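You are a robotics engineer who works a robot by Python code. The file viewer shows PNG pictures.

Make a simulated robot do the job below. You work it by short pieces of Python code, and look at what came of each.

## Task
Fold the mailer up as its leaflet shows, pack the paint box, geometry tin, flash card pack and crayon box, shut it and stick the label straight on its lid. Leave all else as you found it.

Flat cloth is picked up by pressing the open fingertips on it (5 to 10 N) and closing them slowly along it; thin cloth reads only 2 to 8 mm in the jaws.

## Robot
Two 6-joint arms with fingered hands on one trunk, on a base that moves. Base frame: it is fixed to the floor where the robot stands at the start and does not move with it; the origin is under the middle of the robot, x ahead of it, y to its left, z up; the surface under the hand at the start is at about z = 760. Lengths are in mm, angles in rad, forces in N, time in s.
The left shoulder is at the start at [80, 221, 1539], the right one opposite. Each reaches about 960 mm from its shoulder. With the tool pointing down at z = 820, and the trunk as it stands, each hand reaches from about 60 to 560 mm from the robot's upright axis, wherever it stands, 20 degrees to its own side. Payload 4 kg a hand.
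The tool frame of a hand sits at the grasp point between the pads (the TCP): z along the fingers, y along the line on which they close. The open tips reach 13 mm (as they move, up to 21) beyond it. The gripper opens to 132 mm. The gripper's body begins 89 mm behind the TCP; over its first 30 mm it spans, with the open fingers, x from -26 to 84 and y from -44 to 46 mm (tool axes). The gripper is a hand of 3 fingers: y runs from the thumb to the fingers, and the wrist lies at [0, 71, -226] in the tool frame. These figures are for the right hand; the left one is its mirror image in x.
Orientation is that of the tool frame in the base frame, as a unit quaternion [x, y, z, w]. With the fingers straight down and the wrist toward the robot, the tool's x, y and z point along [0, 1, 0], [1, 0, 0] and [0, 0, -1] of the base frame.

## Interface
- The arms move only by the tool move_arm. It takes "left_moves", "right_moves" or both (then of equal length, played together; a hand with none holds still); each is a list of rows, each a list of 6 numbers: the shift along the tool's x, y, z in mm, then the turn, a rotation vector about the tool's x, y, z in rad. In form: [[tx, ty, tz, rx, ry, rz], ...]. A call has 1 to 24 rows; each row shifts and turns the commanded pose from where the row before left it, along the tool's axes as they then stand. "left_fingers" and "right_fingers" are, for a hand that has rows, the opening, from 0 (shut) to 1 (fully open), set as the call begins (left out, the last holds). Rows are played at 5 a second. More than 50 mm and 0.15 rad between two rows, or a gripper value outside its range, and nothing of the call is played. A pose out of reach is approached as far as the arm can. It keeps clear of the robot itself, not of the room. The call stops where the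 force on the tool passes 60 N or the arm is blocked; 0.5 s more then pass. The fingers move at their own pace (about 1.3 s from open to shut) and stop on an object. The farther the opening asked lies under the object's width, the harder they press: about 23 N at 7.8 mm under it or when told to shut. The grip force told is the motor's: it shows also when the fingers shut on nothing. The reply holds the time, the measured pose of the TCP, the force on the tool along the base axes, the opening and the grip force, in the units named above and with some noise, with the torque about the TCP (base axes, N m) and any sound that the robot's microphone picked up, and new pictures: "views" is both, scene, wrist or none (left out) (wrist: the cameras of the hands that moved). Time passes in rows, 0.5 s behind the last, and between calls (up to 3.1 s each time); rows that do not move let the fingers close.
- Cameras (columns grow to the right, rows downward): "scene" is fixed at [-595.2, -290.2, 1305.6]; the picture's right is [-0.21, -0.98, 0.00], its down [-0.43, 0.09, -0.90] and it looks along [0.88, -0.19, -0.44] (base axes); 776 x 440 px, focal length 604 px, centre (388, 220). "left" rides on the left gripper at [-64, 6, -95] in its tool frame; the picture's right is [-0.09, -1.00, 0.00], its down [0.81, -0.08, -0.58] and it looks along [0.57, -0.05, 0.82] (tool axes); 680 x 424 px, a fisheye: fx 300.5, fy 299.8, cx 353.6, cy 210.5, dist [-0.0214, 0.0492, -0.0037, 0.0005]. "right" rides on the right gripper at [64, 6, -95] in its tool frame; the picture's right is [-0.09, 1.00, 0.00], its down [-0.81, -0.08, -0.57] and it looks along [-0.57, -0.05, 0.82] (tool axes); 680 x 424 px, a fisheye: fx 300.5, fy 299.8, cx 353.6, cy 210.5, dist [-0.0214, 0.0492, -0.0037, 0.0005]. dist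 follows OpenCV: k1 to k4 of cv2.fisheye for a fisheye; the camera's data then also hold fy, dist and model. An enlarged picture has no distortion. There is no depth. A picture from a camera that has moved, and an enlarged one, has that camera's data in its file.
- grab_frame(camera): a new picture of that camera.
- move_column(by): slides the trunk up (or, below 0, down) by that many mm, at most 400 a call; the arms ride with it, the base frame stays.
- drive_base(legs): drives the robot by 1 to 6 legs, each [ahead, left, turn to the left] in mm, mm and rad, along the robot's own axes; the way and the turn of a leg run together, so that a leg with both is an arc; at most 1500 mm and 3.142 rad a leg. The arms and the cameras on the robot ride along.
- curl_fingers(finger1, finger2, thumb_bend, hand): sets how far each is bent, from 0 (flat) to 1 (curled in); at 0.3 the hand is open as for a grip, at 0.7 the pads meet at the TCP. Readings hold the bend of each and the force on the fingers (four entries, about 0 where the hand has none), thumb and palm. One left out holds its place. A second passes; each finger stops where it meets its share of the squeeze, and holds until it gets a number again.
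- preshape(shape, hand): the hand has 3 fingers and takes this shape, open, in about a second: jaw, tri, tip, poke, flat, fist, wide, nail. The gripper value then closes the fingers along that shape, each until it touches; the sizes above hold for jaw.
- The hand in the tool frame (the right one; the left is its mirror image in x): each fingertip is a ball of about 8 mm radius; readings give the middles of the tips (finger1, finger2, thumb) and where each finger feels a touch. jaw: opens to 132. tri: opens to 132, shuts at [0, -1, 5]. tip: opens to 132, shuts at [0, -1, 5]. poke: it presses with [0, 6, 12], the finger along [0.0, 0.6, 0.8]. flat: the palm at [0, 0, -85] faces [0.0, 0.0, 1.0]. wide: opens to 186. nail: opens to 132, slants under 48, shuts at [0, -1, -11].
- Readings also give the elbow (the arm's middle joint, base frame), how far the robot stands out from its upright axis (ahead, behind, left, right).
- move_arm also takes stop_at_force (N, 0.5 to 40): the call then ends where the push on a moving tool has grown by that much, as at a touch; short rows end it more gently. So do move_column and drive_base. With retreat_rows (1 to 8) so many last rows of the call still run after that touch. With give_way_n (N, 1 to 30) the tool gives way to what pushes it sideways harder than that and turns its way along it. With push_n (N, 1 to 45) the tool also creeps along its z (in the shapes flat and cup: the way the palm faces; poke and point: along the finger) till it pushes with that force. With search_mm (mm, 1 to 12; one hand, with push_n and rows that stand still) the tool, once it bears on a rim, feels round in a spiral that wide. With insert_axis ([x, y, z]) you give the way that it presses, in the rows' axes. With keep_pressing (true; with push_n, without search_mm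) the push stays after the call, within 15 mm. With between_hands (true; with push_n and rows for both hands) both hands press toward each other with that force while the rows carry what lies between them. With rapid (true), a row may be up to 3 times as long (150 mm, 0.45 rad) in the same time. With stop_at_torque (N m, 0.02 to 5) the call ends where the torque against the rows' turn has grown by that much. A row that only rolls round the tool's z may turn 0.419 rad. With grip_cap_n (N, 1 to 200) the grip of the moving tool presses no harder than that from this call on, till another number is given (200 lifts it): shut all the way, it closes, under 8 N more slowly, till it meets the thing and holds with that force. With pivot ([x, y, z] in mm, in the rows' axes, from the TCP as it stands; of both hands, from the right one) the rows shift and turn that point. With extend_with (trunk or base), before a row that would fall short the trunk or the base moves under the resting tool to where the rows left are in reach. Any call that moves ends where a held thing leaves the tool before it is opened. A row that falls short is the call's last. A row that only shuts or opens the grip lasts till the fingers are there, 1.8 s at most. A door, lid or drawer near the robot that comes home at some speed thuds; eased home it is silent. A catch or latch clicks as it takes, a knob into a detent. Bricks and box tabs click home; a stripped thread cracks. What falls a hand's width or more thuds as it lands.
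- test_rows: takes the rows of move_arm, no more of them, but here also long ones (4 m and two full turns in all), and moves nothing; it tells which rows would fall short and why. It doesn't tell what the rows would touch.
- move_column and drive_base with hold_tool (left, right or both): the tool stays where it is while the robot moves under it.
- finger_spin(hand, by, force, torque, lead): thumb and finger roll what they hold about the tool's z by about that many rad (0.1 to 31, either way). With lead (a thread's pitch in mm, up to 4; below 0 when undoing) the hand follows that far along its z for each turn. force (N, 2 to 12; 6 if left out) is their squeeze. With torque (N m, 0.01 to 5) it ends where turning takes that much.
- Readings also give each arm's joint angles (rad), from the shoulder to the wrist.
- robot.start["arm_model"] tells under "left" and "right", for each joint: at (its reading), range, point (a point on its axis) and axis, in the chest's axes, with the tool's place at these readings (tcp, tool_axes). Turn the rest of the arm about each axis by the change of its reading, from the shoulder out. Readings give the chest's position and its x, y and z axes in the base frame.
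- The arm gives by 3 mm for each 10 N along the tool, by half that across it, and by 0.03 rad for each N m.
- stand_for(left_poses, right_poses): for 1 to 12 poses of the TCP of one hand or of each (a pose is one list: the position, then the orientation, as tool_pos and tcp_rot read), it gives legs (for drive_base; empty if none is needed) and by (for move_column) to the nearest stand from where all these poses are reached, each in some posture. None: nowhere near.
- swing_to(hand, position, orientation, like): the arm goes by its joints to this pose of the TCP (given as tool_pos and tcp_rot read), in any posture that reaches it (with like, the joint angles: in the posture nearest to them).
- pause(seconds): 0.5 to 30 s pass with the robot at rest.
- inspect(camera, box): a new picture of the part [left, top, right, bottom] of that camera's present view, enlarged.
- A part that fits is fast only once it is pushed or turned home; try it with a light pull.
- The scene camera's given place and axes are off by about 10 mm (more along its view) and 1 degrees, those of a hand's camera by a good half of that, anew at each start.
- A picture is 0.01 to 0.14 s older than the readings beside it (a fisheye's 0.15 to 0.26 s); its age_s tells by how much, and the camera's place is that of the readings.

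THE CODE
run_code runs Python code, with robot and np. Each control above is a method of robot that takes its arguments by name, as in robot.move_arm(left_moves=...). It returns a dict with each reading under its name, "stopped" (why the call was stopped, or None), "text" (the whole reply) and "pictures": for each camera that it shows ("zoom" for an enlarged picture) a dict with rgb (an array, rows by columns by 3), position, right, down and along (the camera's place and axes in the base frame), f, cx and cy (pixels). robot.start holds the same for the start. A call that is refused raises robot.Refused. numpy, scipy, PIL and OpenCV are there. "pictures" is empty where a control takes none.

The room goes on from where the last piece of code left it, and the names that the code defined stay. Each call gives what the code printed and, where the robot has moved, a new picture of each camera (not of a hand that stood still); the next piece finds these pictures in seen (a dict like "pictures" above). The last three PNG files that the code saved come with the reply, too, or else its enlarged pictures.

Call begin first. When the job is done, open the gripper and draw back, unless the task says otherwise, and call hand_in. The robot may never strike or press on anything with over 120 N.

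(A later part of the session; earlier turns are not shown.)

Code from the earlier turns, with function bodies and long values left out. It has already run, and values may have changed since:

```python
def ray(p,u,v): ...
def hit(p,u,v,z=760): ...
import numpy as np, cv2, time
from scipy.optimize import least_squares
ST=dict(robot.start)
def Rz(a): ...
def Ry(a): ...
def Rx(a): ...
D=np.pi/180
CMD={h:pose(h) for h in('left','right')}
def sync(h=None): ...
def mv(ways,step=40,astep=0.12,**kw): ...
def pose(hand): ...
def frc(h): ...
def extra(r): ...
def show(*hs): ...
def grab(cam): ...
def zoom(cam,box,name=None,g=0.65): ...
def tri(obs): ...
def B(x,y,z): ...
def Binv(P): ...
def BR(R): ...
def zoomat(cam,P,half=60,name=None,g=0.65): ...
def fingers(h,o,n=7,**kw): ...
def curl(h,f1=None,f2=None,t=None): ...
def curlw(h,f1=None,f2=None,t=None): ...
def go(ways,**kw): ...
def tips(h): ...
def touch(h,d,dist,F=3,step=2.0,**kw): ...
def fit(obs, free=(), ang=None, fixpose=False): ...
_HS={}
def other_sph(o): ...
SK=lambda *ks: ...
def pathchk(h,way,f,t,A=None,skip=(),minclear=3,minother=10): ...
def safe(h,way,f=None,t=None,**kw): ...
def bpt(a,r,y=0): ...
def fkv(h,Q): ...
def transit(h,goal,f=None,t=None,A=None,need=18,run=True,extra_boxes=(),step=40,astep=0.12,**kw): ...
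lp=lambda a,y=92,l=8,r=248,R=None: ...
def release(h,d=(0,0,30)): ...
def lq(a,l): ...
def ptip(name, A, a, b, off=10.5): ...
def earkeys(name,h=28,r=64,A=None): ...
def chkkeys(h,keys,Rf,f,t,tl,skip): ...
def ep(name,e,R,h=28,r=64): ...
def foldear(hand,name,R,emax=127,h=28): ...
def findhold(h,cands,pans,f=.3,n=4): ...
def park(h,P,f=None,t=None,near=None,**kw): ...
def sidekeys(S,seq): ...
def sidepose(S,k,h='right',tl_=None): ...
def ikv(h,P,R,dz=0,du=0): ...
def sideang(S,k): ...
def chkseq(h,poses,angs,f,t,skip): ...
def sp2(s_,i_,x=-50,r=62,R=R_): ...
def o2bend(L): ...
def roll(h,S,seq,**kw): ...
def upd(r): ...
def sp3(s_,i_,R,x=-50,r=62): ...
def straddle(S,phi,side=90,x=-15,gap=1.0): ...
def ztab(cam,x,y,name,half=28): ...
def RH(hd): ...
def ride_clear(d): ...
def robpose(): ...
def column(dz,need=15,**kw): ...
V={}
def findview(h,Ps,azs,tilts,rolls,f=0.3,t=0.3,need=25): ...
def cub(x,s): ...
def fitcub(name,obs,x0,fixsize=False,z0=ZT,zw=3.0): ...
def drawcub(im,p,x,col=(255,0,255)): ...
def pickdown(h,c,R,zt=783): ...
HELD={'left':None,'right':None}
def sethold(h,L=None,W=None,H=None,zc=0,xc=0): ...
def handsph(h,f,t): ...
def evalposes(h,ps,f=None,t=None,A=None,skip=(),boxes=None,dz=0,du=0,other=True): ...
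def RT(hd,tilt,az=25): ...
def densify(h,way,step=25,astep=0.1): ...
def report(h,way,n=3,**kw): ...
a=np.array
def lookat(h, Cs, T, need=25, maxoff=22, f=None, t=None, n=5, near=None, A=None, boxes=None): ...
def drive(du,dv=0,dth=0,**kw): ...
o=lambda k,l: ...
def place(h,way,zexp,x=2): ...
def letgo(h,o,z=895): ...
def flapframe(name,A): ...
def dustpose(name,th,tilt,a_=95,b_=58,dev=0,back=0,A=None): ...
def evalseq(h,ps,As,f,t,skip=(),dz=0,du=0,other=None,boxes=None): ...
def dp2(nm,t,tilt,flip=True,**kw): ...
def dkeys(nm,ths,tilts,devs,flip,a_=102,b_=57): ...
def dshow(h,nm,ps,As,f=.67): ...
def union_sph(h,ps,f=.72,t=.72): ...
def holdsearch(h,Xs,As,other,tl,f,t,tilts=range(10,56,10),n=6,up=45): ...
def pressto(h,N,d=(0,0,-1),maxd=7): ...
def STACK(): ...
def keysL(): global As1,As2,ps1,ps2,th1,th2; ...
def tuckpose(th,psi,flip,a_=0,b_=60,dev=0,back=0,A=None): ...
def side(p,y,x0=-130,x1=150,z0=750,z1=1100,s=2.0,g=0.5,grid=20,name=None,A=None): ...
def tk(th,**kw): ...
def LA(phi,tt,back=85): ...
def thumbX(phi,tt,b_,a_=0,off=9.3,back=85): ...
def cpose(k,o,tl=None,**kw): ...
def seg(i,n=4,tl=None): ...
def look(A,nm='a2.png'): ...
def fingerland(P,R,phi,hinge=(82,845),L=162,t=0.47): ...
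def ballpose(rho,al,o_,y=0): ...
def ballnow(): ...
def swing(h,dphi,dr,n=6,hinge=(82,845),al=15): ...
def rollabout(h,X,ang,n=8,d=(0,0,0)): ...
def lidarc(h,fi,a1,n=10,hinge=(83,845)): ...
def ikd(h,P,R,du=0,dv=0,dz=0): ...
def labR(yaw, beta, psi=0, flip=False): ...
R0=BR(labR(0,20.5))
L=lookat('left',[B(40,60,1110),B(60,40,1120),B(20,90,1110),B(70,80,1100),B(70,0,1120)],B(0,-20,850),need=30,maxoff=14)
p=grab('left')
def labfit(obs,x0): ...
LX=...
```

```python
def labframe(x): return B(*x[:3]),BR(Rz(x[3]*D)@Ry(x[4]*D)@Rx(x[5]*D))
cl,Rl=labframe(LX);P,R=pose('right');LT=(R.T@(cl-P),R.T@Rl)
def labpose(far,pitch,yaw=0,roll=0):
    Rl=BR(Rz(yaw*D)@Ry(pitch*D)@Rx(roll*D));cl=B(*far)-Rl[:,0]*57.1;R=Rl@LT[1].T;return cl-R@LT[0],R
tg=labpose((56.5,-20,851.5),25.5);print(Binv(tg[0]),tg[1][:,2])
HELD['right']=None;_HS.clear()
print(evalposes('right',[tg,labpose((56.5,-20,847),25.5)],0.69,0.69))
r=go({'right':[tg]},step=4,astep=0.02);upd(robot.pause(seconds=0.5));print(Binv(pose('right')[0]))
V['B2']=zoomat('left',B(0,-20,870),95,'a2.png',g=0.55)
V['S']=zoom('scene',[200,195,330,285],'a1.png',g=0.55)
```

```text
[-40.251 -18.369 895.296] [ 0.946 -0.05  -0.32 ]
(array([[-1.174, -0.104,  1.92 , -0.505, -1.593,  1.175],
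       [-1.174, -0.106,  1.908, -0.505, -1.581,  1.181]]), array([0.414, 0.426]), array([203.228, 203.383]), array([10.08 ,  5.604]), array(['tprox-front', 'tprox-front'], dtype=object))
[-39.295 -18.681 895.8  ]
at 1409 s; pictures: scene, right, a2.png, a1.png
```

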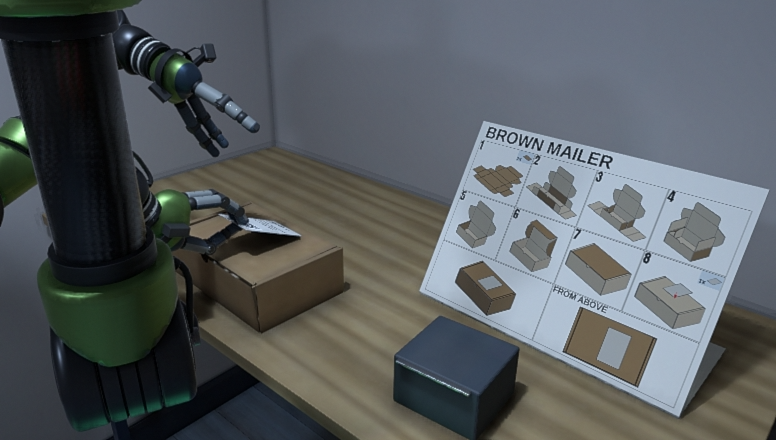

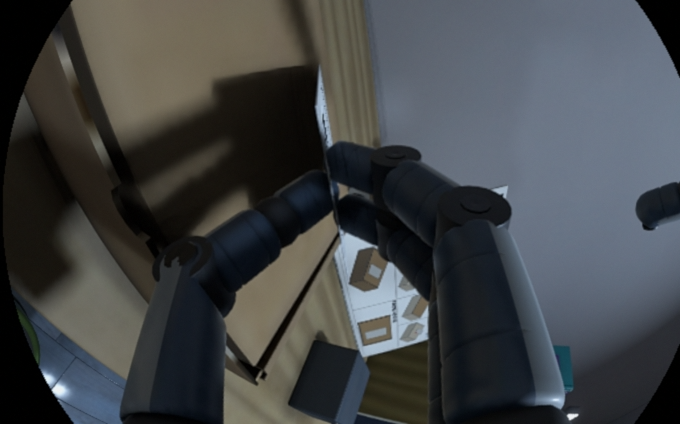

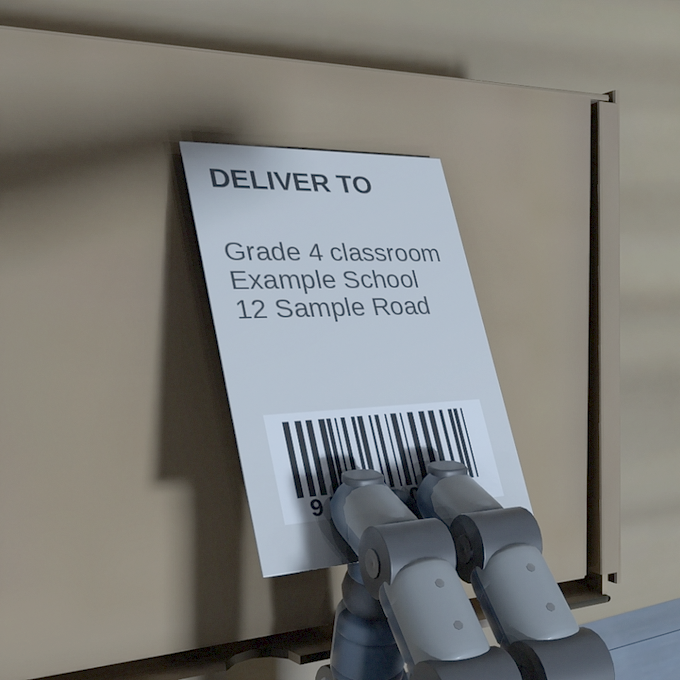

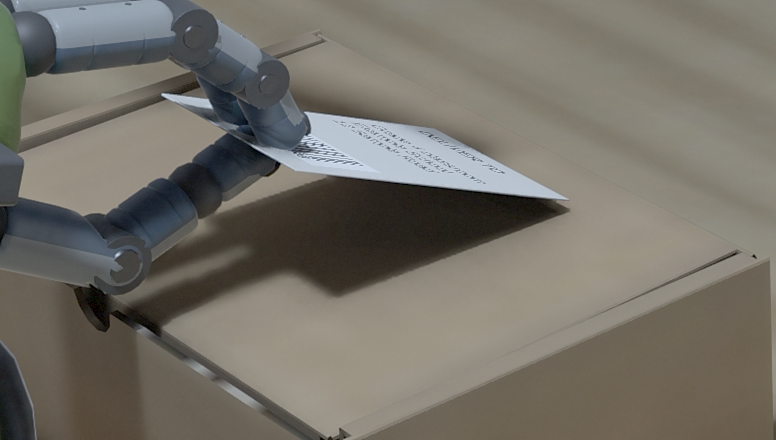

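```python
p=V['B2'];fl=Binv(hit(p,179,141,852));fr=Binv(hit(p,440,158,852));nl=Binv(hit(p,263,577,852+49.2));b1=Binv(hit(p,0,26,848));b2=Binv(hit(p,604,95,848))
print(fl.round(1),fr.round(1),nl.round(1),b1.round(1),b2.round(1))
ang=lambda A_,B_:np.degrees(np.arctan2(-(A_[0]-B_[0]),A_[1]-B_[1]))
print('far edge',ang(fl,fr),'back edge',ang(b1,b2),'long edge',np.degrees(np.arctan2(fl[1]-nl[1],fl[0]-nl[0])))
r=mv({'right':[(CMD['right'][0]+[-0.7,0,-3.5],CMD['right'][1])]},step=1,stop_at_force=2);upd(robot.pause(seconds=0.5));print(Binv(pose('right')[0]),frc('right'))
V['S']=zoom('scene',[200,195,330,285],'a1.png',g=0.55)
V['R']=zoom('right',[250,30,390,170],'a2.png',g=0.4)
```

```text
[ 54.3  18.9 852. ] [ 54.4 -56.9 852. ] [-48.4  18.9 901.2] [ 78.6  58.2 848. ] [  78.3 -120.3  848. ]
far edge 0.031320069057292156 back edge -0.10183319620869322 long edge -0.01935891225412625
[-40.118 -19.22  890.6  ] [ 0.163 -0.116 -0.4  ]
at 1411 s; pictures: scene, right, a1.png, a2.png
```

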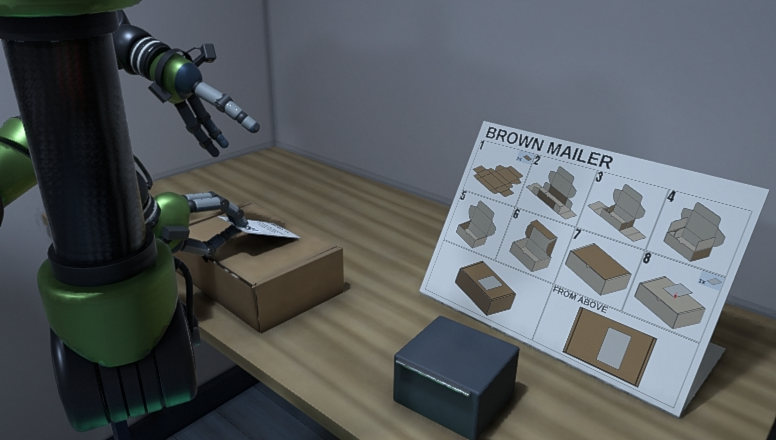

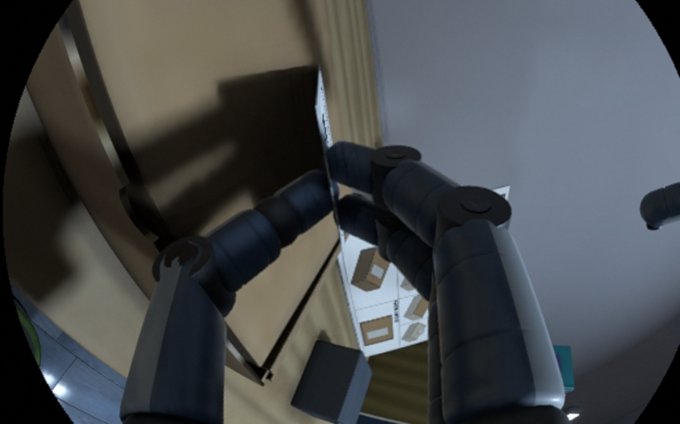

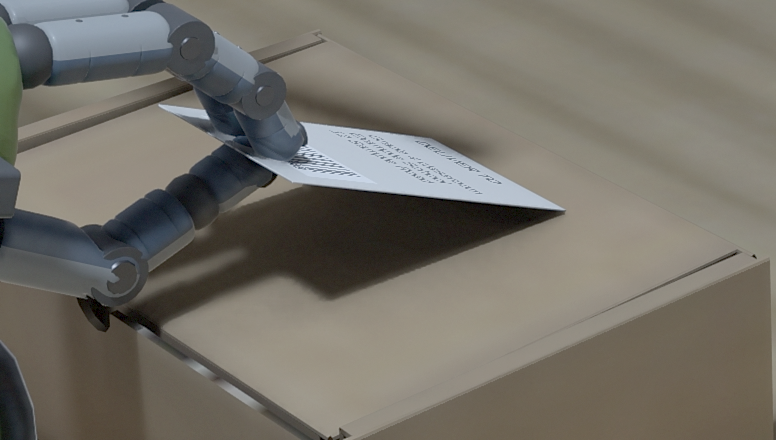

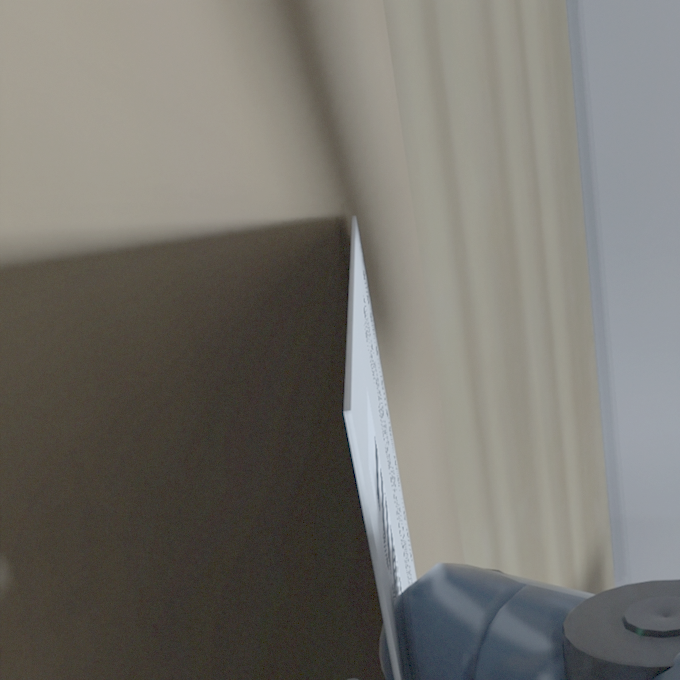

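```python
r=mv({'right':[(CMD['right'][0]+[0,0,-1.0],CMD['right'][1])]},step=1)
fingers('right',0,5,grip_cap_n=2);show('right');print(ST['right_fingertips'],ST['right_bend'])
curl('right',f1=0.6,f2=0.6);upd(robot.pause(seconds=1));show('right');print(ST['right_fingertips'],ST['right_bend'])
V['B2']=zoomat('left',B(0,-20,870),95,'a2.png',g=0.55)
V['S']=zoom('scene',[200,195,330,285],'a1.png',g=0.55)
```

```text
right P [364.4  89.9 892.4] z [ 0.95 -0.05 -0.32] y [ 0.32 -0.04  0.95] F [-0.1 -0.4 -0.1] open 0.0 grip 1.9 ff [0.8, 0.7, 0.1, 0.1, 1.6, 0.1] q [-1.19 -0.11  1.92 -0.51 -1.59  1.19]
[[11.5, 4.9, 4.7], [-12.2, 6.1, 5.4], [0.5, -9.7, 3.2]] [0.71, 0.71, 0.69]
right P [364.3  90.  892.4] z [ 0.95 -0.05 -0.32] y [ 0.32 -0.04  0.95] F [ 0.8  0.1 -0.8] open 9.2 grip 0.1 ff [0.0, 0.0, 0.0, 0.0, 0.0, 0.0] q [-1.19 -0.11  1.92 -0.51 -1.59  1.19]
[[12.3, 11.3, 4.9], [-12.4, 12.7, 6.8], [0.5, -9.7, 3.2]] [0.68, 0.67, 0.69]
at 1415 s; pictures: scene, right, a2.png, a1.png
```

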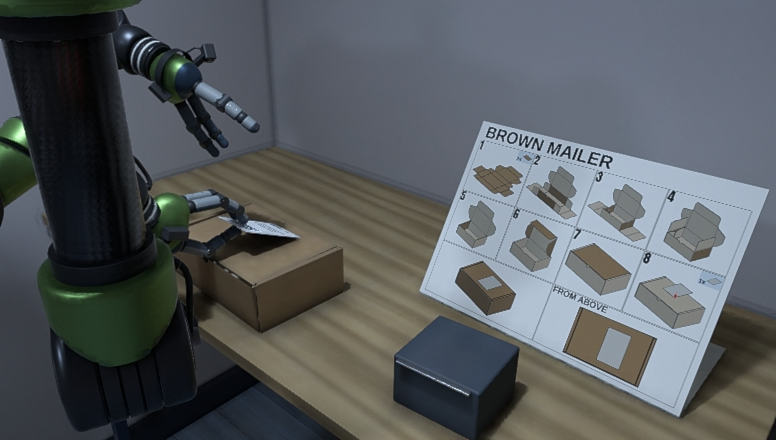

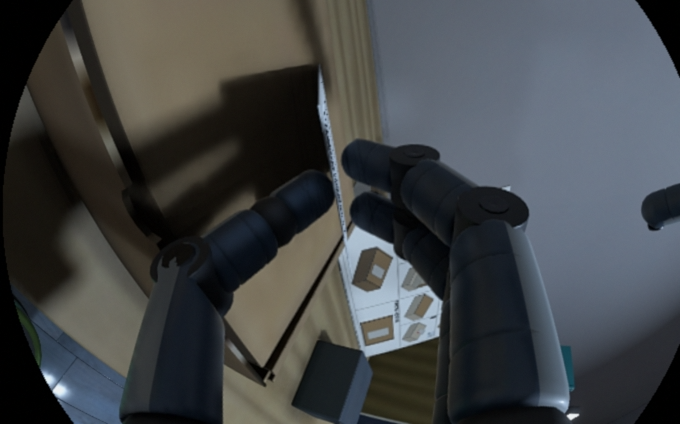

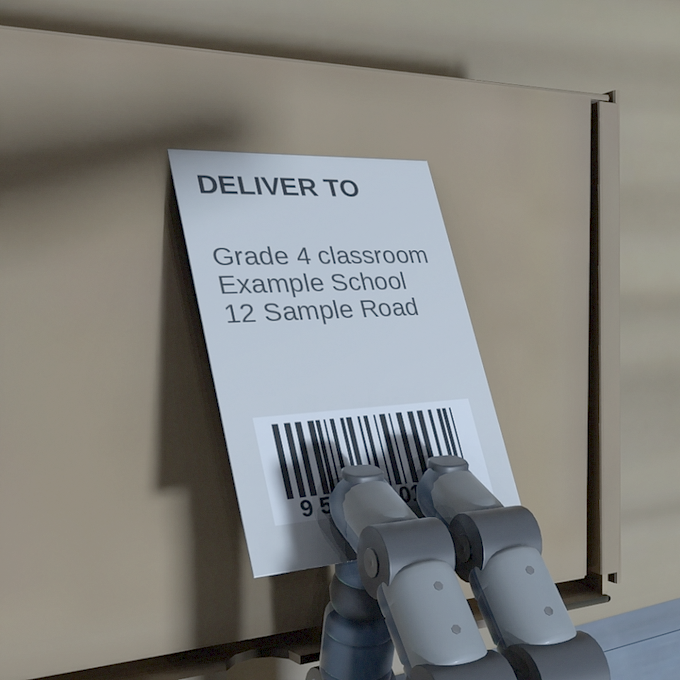

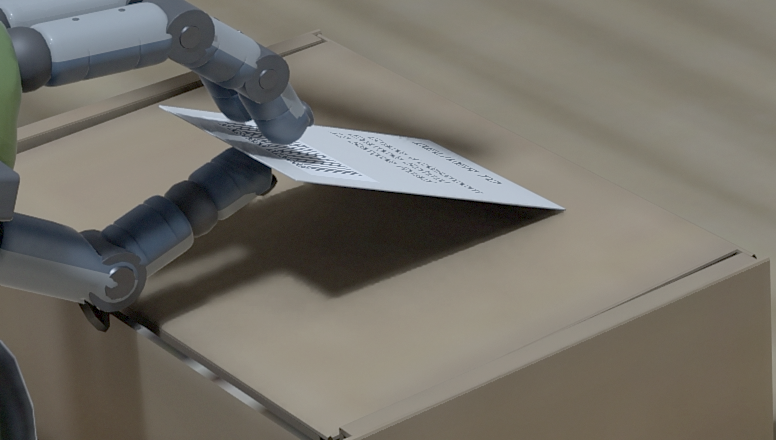

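```python
p=V['B2'];fl=Binv(hit(p,168,149,847.6));fr=Binv(hit(p,427,161,847.6));b1=Binv(hit(p,0,26,848));b2=Binv(hit(p,604,95,848))
for zz in(893,895,897):
    nl=Binv(hit(p,254,578,zz));print(zz,nl.round(1),np.linalg.norm(nl-fl).round(1),'long edge',np.degrees(np.arctan2(fl[1]-nl[1],fl[0]-nl[0])).round(2))
print(fl.round(1),fr.round(1),'far edge',ang(fl,fr),'back edge',ang(b1,b2),b1.round(1));print(Binv(tips('right')[2]))
```

```text
893 [-50.5  18.4 893. ] 113.0 long edge 1.26
895 [-49.9  19.  895. ] 113.3 long edge 0.91
897 [-49.4  19.7 897. ] 113.6 long edge 0.56
[ 52.9  20.7 847.6] [ 54.1 -54.9 847.6] far edge 0.8491026530534082 back edge -0.1007165640144534 [ 78.6  58.2 848. ]
[-41.923 -15.644 882.203]
at 1415 s; pictures: none, as the robot has not moved
```

```python
r=mv({'right':[(CMD['right'][0]+BR(np.eye(3))@a([0.5,1.7,0]),CMD['right'][1])]},step=0.6);upd(robot.pause(seconds=0.5));print(Binv(tips('right')[2]))
def labcorners(p):
    g=cv2.GaussianBlur(p['rgb'].astype(np.float32),(0,0),0.8);m=((g[...,2]-g[...,0])>4)&(g.mean(2)>0.62*np.percentile(g.mean(2),97))
    n,lb,st,ce=cv2.connectedComponentsWithStats(m.astype(np.uint8));k=1+st[1:,4].argmax();return (lb==k).astype(np.uint8)
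V['B2']=zoomat('left',B(0,-20,870),95,'a2.png',g=0.55)
```

```text
[-40.763 -15.321 880.103]
at 1417 s; pictures: scene, right, a2.png
```

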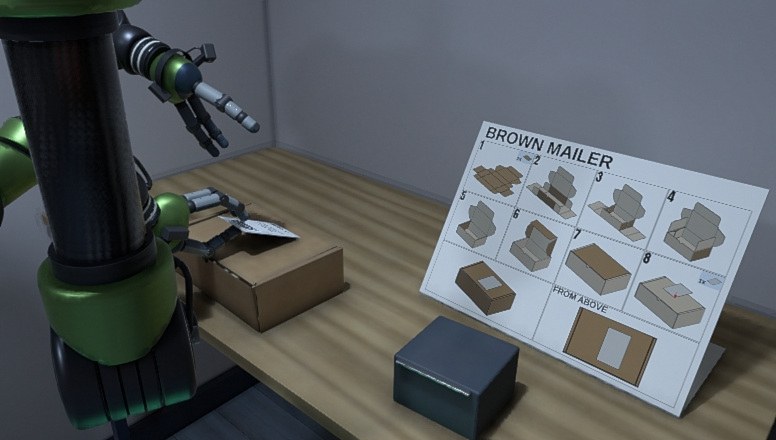

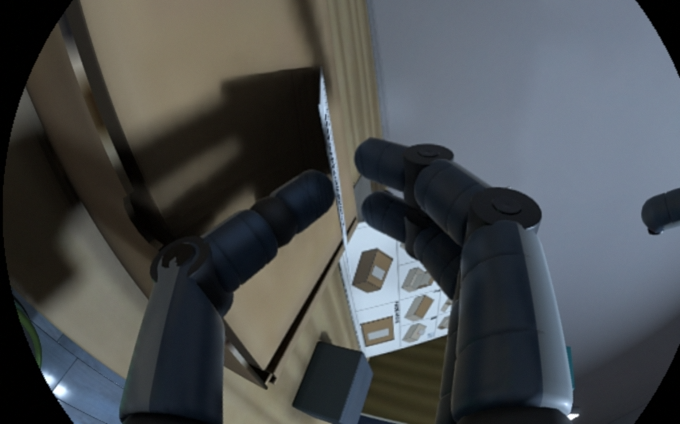

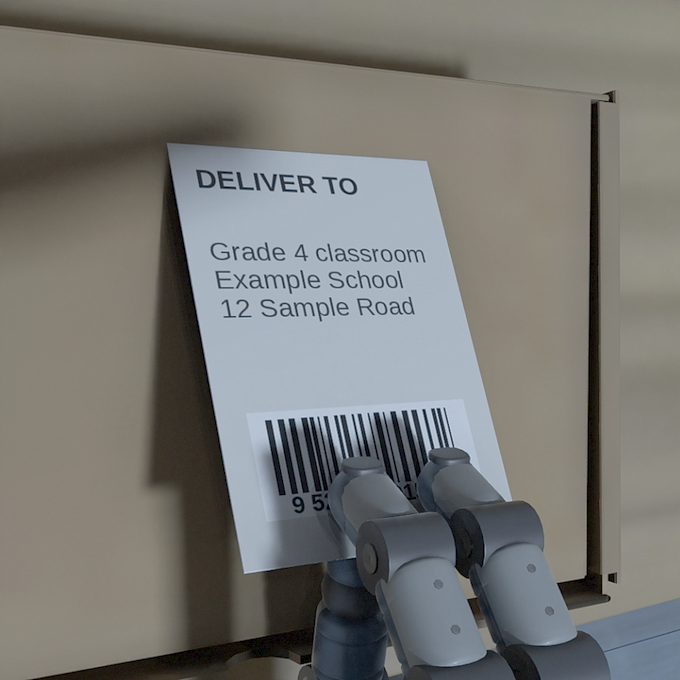

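```python
bx=BR(np.eye(3))[:,0]
r=mv({'right':[(CMD['right'][0]-bx*5+[0,0,0.5],CMD['right'][1])]},step=1.5)
r=mv({'right':[(CMD['right'][0]-bx*48+[0,0,2],CMD['right'][1])]},step=49,tol=14);upd(robot.pause(seconds=1));print(Binv(pose('right')[0]))
V['B2']=zoomat('left',B(0,-20,850),95,'a2.png',g=0.55)
V['S']=zoom('scene',[180,190,350,300],'a1.png',g=0.55)
```

```text
[-92.736 -15.772 892.6  ]
at 1421 s; pictures: scene, right, a2.png, a1.png
```

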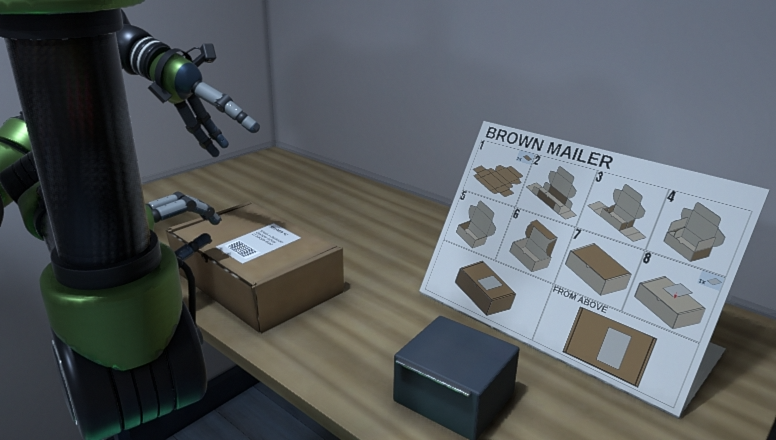

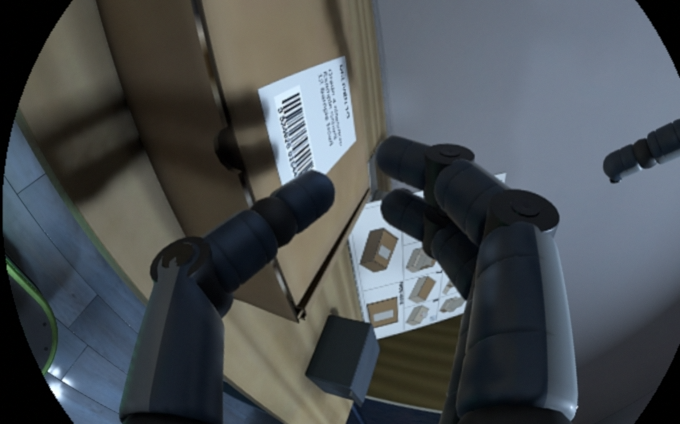

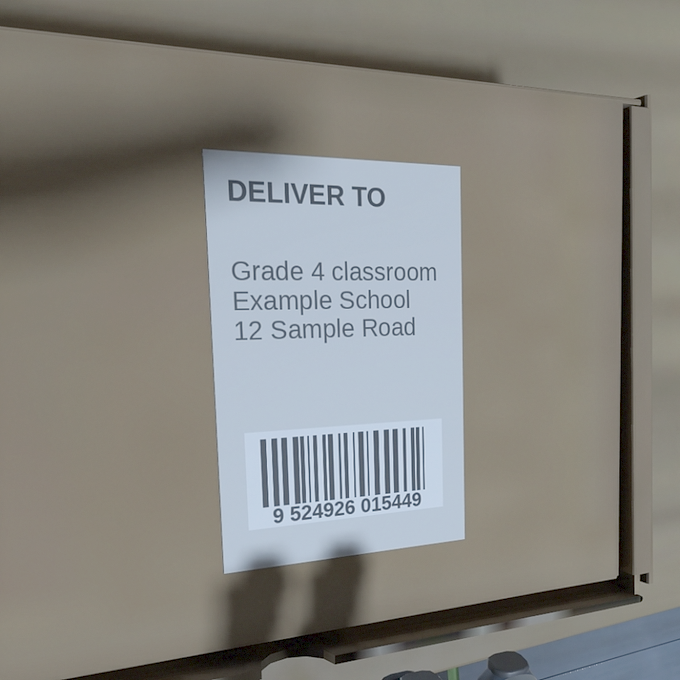

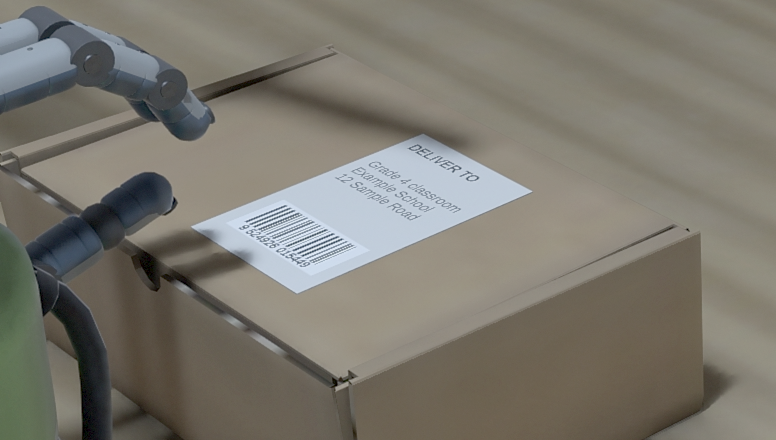

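```python
def zl(x): return 848.2-(82-x)*6/160
def onlid(p,uv):
    X=Binv(hit(p,*uv,845))
    for i in range(3): X=Binv(hit(p,*uv,zl(X[0])))
    return X
p=V['B2'];C=[onlid(p,uv) for uv in((203,149),(460,167),(224,574),(465,540))];print(a(C).round(1),a(C).mean(0).round(1))
b1,b2=onlid(p,(0,26)),onlid(p,(636,99));s1,s2=onlid(p,(623,105)),onlid(p,(618,578))
print('far',ang(C[0],C[1]),'near',ang(C[2],C[3]),'lid back',ang(b1,b2),b1.round(1),'lid right edge',np.degrees(np.arctan2(s1[1]-s2[1],s1[0]-s2[0])),s1.round(1),s2.round(1))
print('long edges',[np.degrees(np.arctan2(C[i][1]-C[i+2][1],C[i][0]-C[i+2][0])).round(2) for i in(0,1)])
safe('right',[(CMD['right'][0]+[-15,0,45],CMD['right'][1])],step=15)
fingers('right',0.5,6,grip_cap_n=200)
curlw('right',0.2,0.2,0.5);print(ST['right_fingertips'])
```

```text
[[ 54.1  20.7 847.2]
 [ 53.6 -55.  847.1]
 [-60.   20.8 842.9]
 [-60.5 -55.5 842.9]] [ -3.2 -17.3 845. ]
far -0.3695918572057062 near -0.43988072843567677 lid back -0.1090777072946398 [ 78.8  66.1 848.1] lid right edge 0.4866491655865847 [  76.2 -115.   848. ] [ -82.5 -116.4  842. ]
long edges [np.float64(-0.06), np.float64(0.29)]
right OK clear (42.2, 'ttip', 'front', '1/4') other (12, 'wrist', 'arm') elbow 208 margin 0.21 err 0 ok
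[[12.3, 83.7, 1.1], [-12.1, 84.4, -0.4], [0.3, -42.5, 4.9]]
at 1428 s; pictures: scene, right
```

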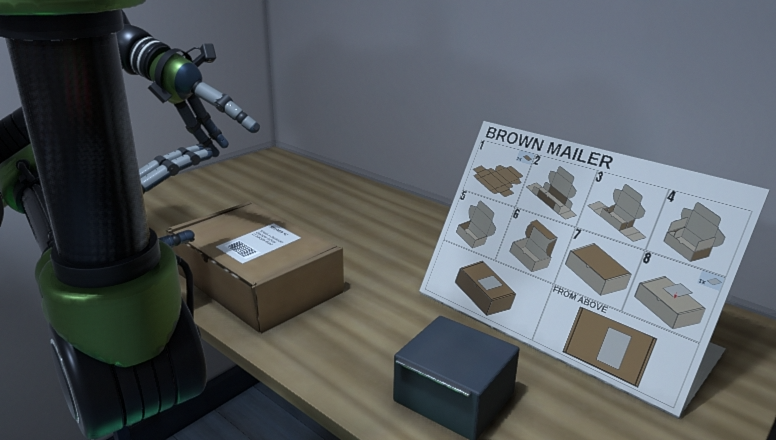

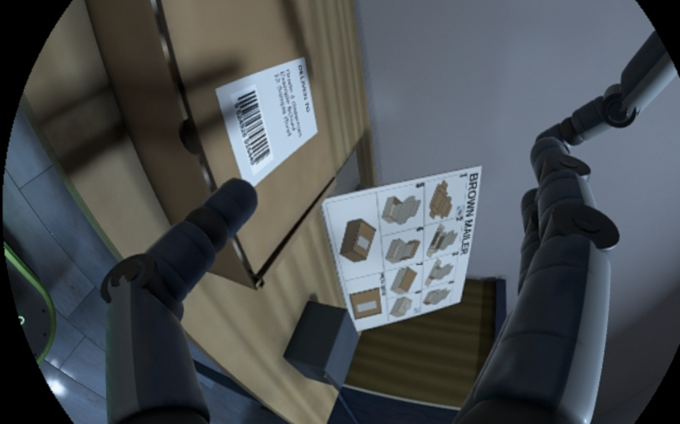

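```python
L=lookat('left',[(420,400,1050),(420,430,1080),(440,380,1090)],B(0,-20,845),need=40,maxoff=15)
transit('left',L[0],need=12)
fingers('right',0,8,grip_cap_n=10);print(ST['right_fingertips'])
for hd in(-90,-120,-150,180,-60):
    print(hd,evalposes('right',[(B(x,y,z),BR(Ry(-2*D)@RH(hd))) for x,y,z in((0,-19,900),(45,8,860),(-45,-46,856))],0.72,0.72)[:3])
```

```text
1.16 [ 397.  344. 1008.] (-75, 20, -135) 41 0.11 290 [ 0.69  0.13  2.19  1.05 -1.9   2.56]
1.24 [ 397.  343. 1009.] (-60, 30, -165) 40 0.11 278 [ 0.79  0.09  2.12  1.36 -1.89  2.3 ]
1.26 [ 415.  328. 1027.] (-75, 30, -120) 42 0.15 294 [ 0.69  0.14  2.19  1.04 -1.78  2.85]
1.26 [ 399.  333. 1022.] (-75, 30, -135) 45 0.15 293 [ 0.74  0.13  2.15  1.22 -1.86  2.64]
1.33 [ 400.  282. 1046.] (-75, 50, -165) 42 0.12 287 [ 0.74  0.12  1.99  1.75 -1.89  2.33]
Traceback (most recent call last):
  File "code239", line 3, in <module>
    transit('left',L[0],need=12)
    ~~~~~~~^^^^^^^^^^^^^^^^^^^^^
Short: no transit found; start 12 arm-OTHER goal 40 arm-OTHER
at 1428 s; pictures: none, as the robot has not moved
```

```python
way=[(CMD['right'][0]+[0,-130,-5],CMD['right'][1])];report('right',way)
safe('right',way,step=15,minother=8)
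L=lookat('left',[(420,400,1050),(420,430,1080),(440,380,1090)],B(0,-20,845),need=40,maxoff=15)
transit('left',L[0],need=20)
fingers('right',0,8,grip_cap_n=10);print(ST['right_fingertips'])
for hd in(-90,-120,-150,180,-60):
    print(hd,evalposes('right',[(B(x,y,z),BR(Ry(-2*D)@RH(hd))) for x,y,z in((0,-19,900),(45,8,860),(-45,-46,856))],0.72,0.72)[1:3])
```

```text
0 [298.  71. 937.] tilt 71 hd -8 [-1.36 -0.18  2.12 -0.55 -1.79  1.27] mg 0.22 27 wrist-OTHER 217
3 [298.   6. 935.] tilt 71 hd -8 [-1.3  -0.36  2.26 -0.54 -1.72  1.24] mg 0.28 46 ttip-front 256
5 [298. -38. 933.] tilt 71 hd -8 [-1.25 -0.49  2.33 -0.52 -1.65  1.22] mg 0.23 47 ttip-front 282
min mg 0.22 ed 217 clear 27 wrist-OTHER jump 0.06
right OK clear (45.1, 'ttip', 'front', '8/9') other (32, 'wrist', 'arm') elbow 215 margin 0.21 err 0 ok
0.86 [ 431.  300. 1008.] (-45, 20, -165) 99 0.28 256 [ 0.54  0.04  2.28  0.93 -1.68  2.5 ]
0.88 [ 440.  290. 1019.] (-45, 30, -165) 99 0.3 243 [ 0.59 -0.    2.27  1.09 -1.57  2.47]
0.88 [ 428.  298. 1011.] (-45, 30, -180) 99 0.29 249 [ 0.65  0.02  2.21  1.24 -1.72  2.22]
0.92 [ 448.  282. 1032.] (-45, 40, -165) 99 0.33 229 [ 0.64 -0.04  2.24  1.26 -1.47  2.42]
0.92 [ 424.  296. 1013.] (-60, 20, -150) 99 0.26 271 [ 0.55  0.08  2.26  0.96 -1.75  2.58]
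left transit rows 10 legs 1 min clear 99
[[12.2, 5.6, 3.2], [-11.4, 3.9, 4.6], [0.2, -1.3, 2.7]]
-90 (array([0.442, 0.574, 0.533]), array([254.628, 281.052, 218.34 ]))
-120 (array([0.182, 0.233, 0.181]), array([237.105, 260.779, 207.976]))
-150 (array([0.098, 0.101, 0.158]), array([230.04 , 252.108, 206.087]))
180 (array([0.481, 0.632, 0.545]), array([233.08 , 256.071, 208.241]))
-60 (array([0.162, 0.289, 0.23 ]), array([278.536, 307.78 , 237.512]))
at 1442 s; pictures: scene, right, left
```

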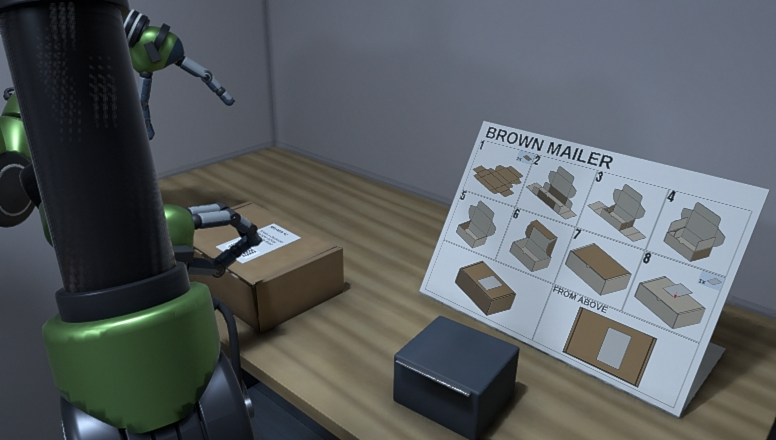

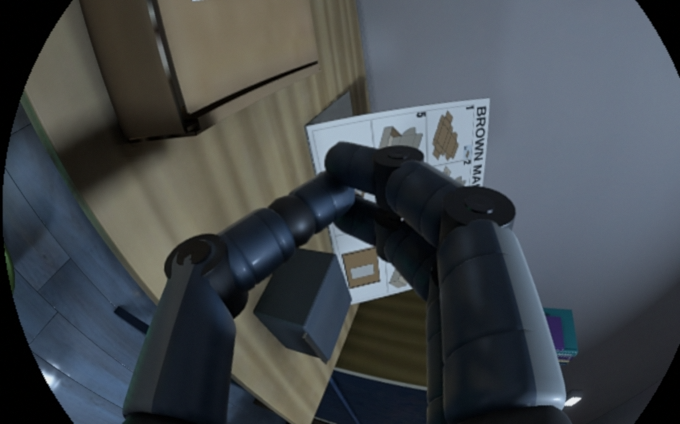

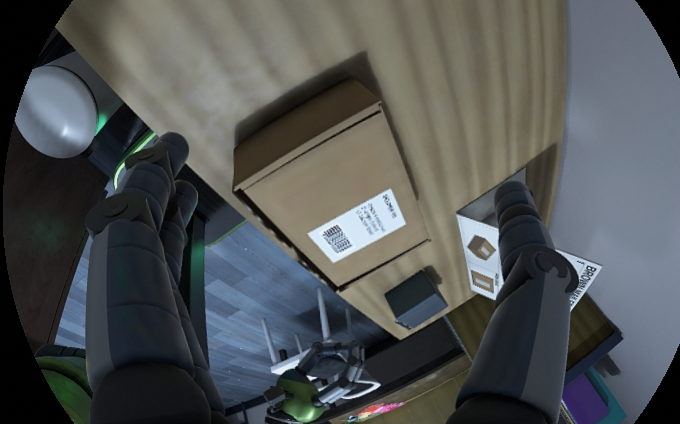

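```python
RP=BR(Ry(-2*D)@RH(-90))
transit('right',(B(0,-19,895),RP),need=20)
def dab(x,y,N=10,n=8):
    z=zl(x)+12.6
    go({'right':[(B(x,y,z+8),RP)]},step=12)
    r=touch('right',[0,0,-1],14,F=2,step=1.0)
    r=upd(robot.move_arm(right_moves=[[0]*6]*n,push_n=N));extra(r);print('dab',x,y,Binv(pose('right')[0]).round(1),frc('right').round(1),ST['right_finger forces']);sync('right')
    go({'right':[(CMD['right'][0]+[0,0,12],RP)]},step=3)
dab(0,-19)
V['T']=zoomat('left',B(0,-20,845),80,'a1.png',g=0.55)
```

```text
right transit rows 20 legs 5 min clear 3
  ! stopped in row 10 (right hand): the force on the tool changed by as much as was asked; the commanded pose now lies on the row's line, as far along as the tool got
STOP: stopped in row 10 (right hand): the force on the tool changed by as much as was asked; the commanded pose now lies on the row's line, as far along as the tool got
dab 0 -19 [  0.7 -17.3 857. ] [ 0.1 -4.1 10.2] [0.1, 13.2, 0.0, 0.1, 0.0, 0.1]
at 1457 s; pictures: scene, right, a1.png
```

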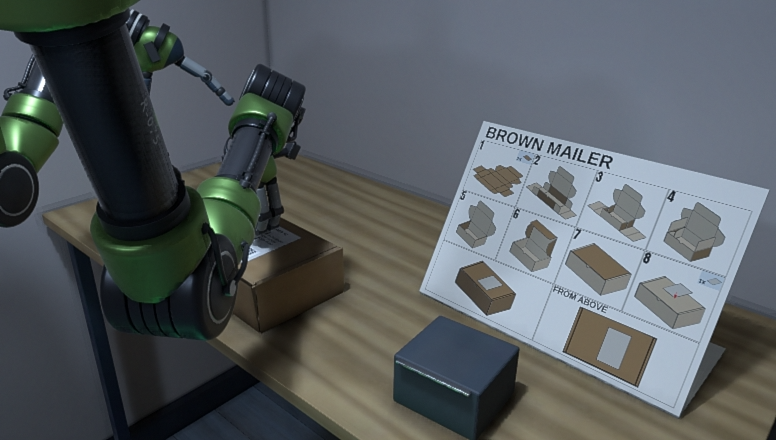

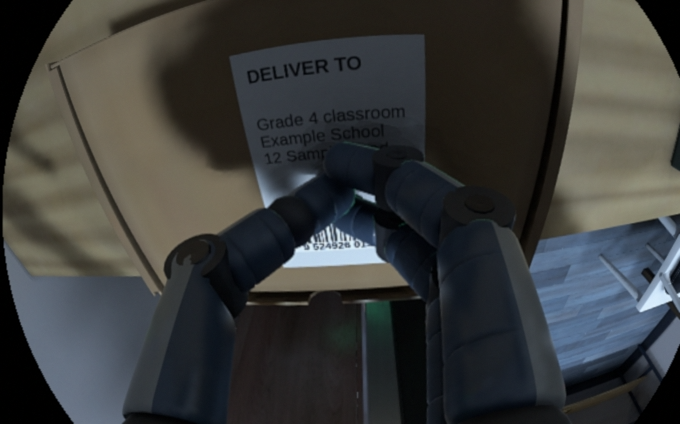

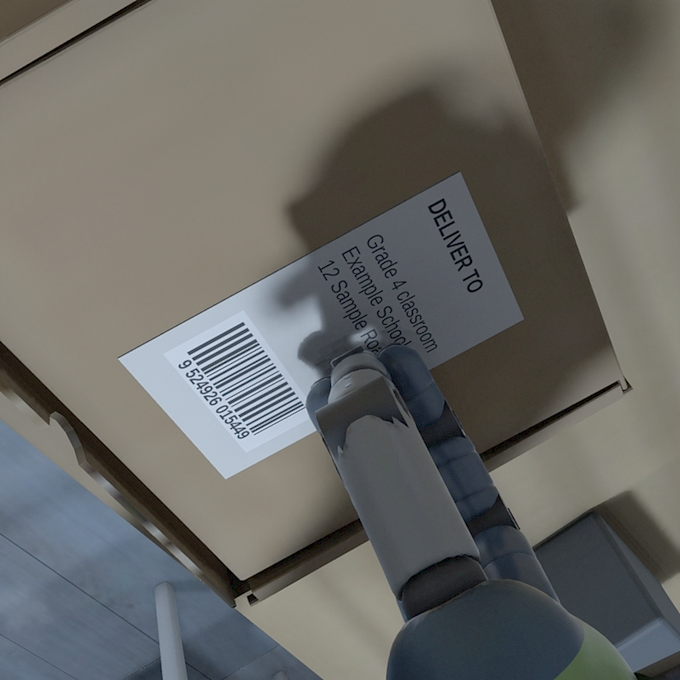

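```python
for x,y in((42,-19),(44,7),(0,7),(-44,7),(-44,-19),(-44,-45),(0,-45),(44,-45),(18,-19)):
    dab(x+11.4,y+2.5,N=10,n=7)
go({'right':[(B(0,-19,900),RP)]},step=10)
V['T2']=zoomat('left',B(0,-20,845),80,'a1.png',g=0.55)
```

```text
! stopped in row 11 (right hand): the force on the tool changed by as much as was asked; the commanded pose now lies on the row's line, as far along as the tool got
STOP: stopped in row 11 (right hand): the force on the tool changed by as much as was asked; the commanded pose now lies on the row's line, as far along as the tool got
dab 53.4 -16.5 [ 54.1 -17.9 858.8] [-0.6 -2.  10.6] [0.1, 13.7, 0.1, 0.0, 0.0, 0.0]
  ! stopped in row 12 (right hand): the force on the tool changed by as much as was asked; the commanded pose now lies on the row's line, as far along as the tool got
STOP: stopped in row 12 (right hand): the force on the tool changed by as much as was asked; the commanded pose now lies on the row's line, as far along as the tool got
dab 55.4 9.5 [ 56.2  10.4 858.6] [-2.6 -1.8  9.5] [0.0, 13.1, 0.0, 0.1, 0.0, 0.1]
  ! stopped in row 10 (right hand): the force on the tool changed by as much as was asked; the commanded pose now lies on the row's line, as far along as the tool got
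STOP: stopped in row 10 (right hand): the force on the tool changed by as much as was asked; the commanded pose now lies on the row's line, as far along as the tool got
dab 11.4 9.5 [ 12.6   8.8 857.2] [-2.4 -3.1 10. ] [0.0, 0.0, 0.1, 0.0, 0.0, 0.1]
  ! stopped in row 12 (right hand): the force on the tool changed by as much as was asked; the commanded pose now lies on the row's line, as far along as the tool got
STOP: stopped in row 12 (right hand): the force on the tool changed by as much as was asked; the commanded pose now lies on the row's line, as far along as the tool got
dab -32.6 9.5 [-31.5  10.1 855.2] [-1.5 -2.5 10.2] [0.0, 0.0, 0.1, 0.1, 0.1, 0.0]
  ! stopped in row 11 (right hand): the force on the tool changed by as much as was asked; the commanded pose now lies on the row's line, as far along as the tool got
STOP: stopped in row 11 (right hand): the force on the tool changed by as much as was asked; the commanded pose now lies on the row's line, as far along as the tool got
dab -32.6 -16.5 [-32.4 -16.2 855.8] [-1.8 -2.2  9.5] [0.0, 0.0, 0.1, 0.1, 0.0, 0.0]
  ! stopped in row 10 (right hand): the force on the tool changed by as much as was asked; the commanded pose now lies on the row's line, as far along as the tool got
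STOP: stopped in row 10 (right hand): the force on the tool changed by as much as was asked; the commanded pose now lies on the row's line, as far along as the tool got
dab -32.6 -42.5 [-31.6 -43.3 856.5] [-1.6 -1.4  8.1] [0.0, 0.0, 0.0, 0.0, 0.0, 0.1]
  ! stopped in row 11 (right hand): the force on the tool changed by as much as was asked; the commanded pose now lies on the row's line, as far along as the tool got
STOP: stopped in row 11 (right hand): the force on the tool changed by as much as was asked; the commanded pose now lies on the row's line, as far along as the tool got
dab 11.4 -42.5 [ 12.9 -42.8 857.4] [-2.4 -3.1 10.3] [0.0, 0.0, 0.2, 0.0, 0.0, 0.0]
  ! stopped in row 11 (right hand): the force on the tool changed by as much as was asked; the commanded pose now lies on the row's line, as far along as the tool got
STOP: stopped in row 11 (right hand): the force on the tool changed by as much as was asked; the commanded pose now lies on the row's line, as far along as the tool got
dab 55.4 -42.5 [ 55.8 -42.7 857.9] [-2.1 -1.4  8.6] [0.0, 0.0, 0.1, 0.1, 0.0, 0.0]
  ! stopped in row 11 (right hand): the force on the tool changed by as much as was asked; the commanded pose now lies on the row's line, as far along as the tool got
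STOP: stopped in row 11 (right hand): the force on the tool changed by as much as was asked; the commanded pose now lies on the row's line, as far along as the tool got
dab 29.4 -16.5 [ 31.5 -16.7 857.7] [-1.4 -2.1  8.5] [0.0, 0.0, 0.0, 0.0, 0.1, 0.0]
at 1537 s; pictures: scene, right, a1.png
```

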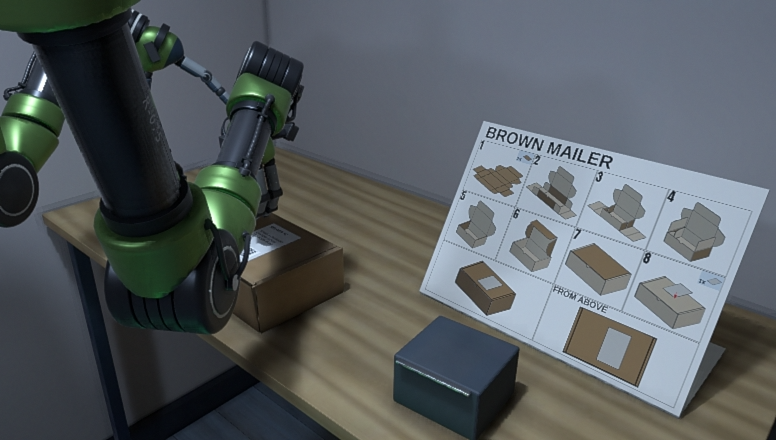

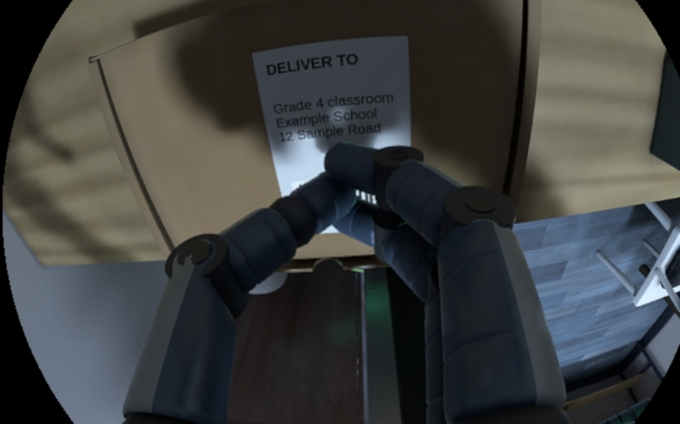

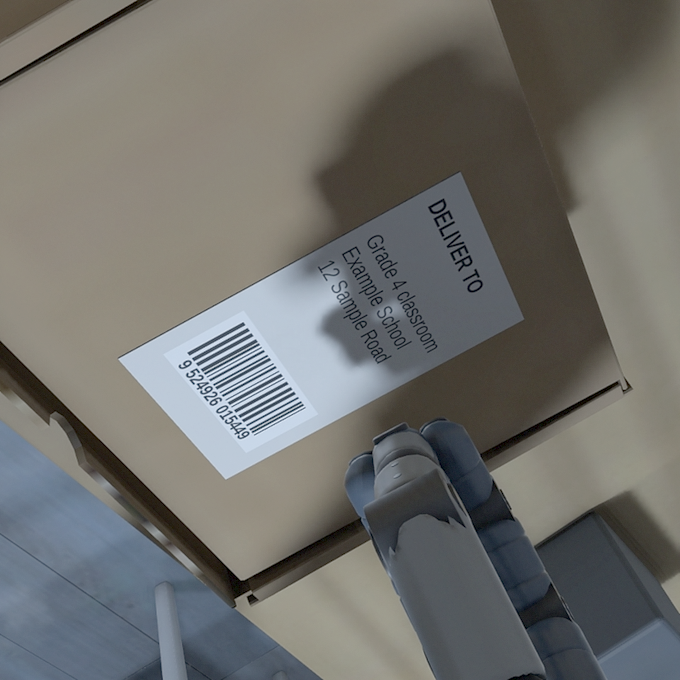

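```python
def wipe(x0,x1,y,N=7,first=None):
    go({'right':[(B(x0,y,zl(x0)+20.6),RP)]},step=12)
    touch('right',[0,0,-1],14,F=2,step=1.0)
    if first:
        r=upd(robot.move_arm(right_moves=[[0]*6]*14,push_n=first));extra(r);print('press',frc('right').round(1))
    n=int(abs(x1-x0)/5)+1;d=RP.T@(B(x1,y,zl(x1))-B(x0,y,zl(x0)))/n
    r=upd(robot.move_arm(right_moves=[[0]*6]*4+[[float(d[0]),float(d[1]),0,0,0,0]]*n,push_n=N));extra(r);print('wipe',Binv(pose('right')[0]).round(1),frc('right').round(1),r['stopped']);sync('right')
    go({'right':[(CMD['right'][0]+[0,0,12],RP)]},step=3)
wipe(13,5,-16.5,first=15)
go({'right':[(B(0,-19,900),RP)]},step=10)
V['T3']=zoomat('left',B(0,-20,845),80,'a1.png',g=0.55)
```

```text
! stopped in row 11 (right hand): the force on the tool changed by as much as was asked; the commanded pose now lies on the row's line, as far along as the tool got
STOP: stopped in row 11 (right hand): the force on the tool changed by as much as was asked; the commanded pose now lies on the row's line, as far along as the tool got
press [-1.9 -3.3 15.5]
wipe [  7.3 -15.3 856.8] [ 1.7 -0.6  6.4] None
at 1552 s; pictures: scene, a1.png
```

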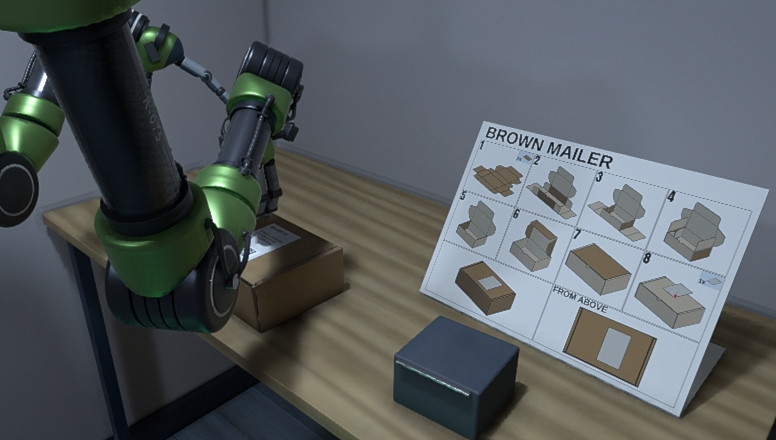

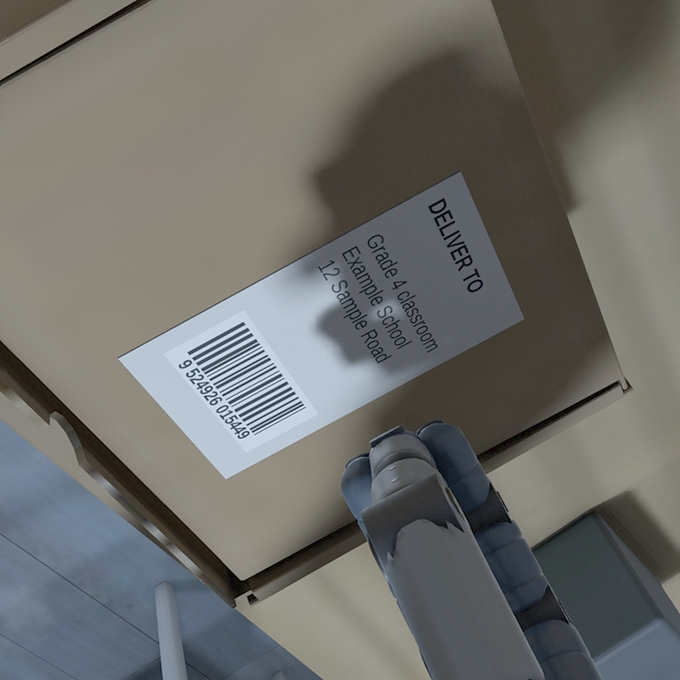

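```python
for y in(-16.5,9,-42):
    wipe(58,-38,y,N=7)
go({'right':[(B(0,-19,900),RP)]},step=10)
V['T4']=zoomat('left',B(0,-20,845),80,'a1.png',g=0.55)
```

```text
! stopped in row 11 (right hand): the force on the tool changed by as much as was asked; the commanded pose now lies on the row's line, as far along as the tool got
STOP: stopped in row 11 (right hand): the force on the tool changed by as much as was asked; the commanded pose now lies on the row's line, as far along as the tool got
wipe [-35.1 -16.8 855.8] [ 2.4 -0.   8. ] None
  ! stopped in row 11 (right hand): the force on the tool changed by as much as was asked; the commanded pose now lies on the row's line, as far along as the tool got
STOP: stopped in row 11 (right hand): the force on the tool changed by as much as was asked; the commanded pose now lies on the row's line, as far along as the tool got
wipe [-37.8  10.3 855.7] [ 3.3 -0.2  7.4] None
  ! stopped in row 13 (right hand): the force on the tool changed by as much as was asked; the commanded pose now lies on the row's line, as far along as the tool got
STOP: stopped in row 13 (right hand): the force on the tool changed by as much as was asked; the commanded pose now lies on the row's line, as far along as the tool got
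wipe [-35.9 -39.4 856.1] [2.3 1.  6.6] None
at 1593 s; pictures: scene, a1.png
```

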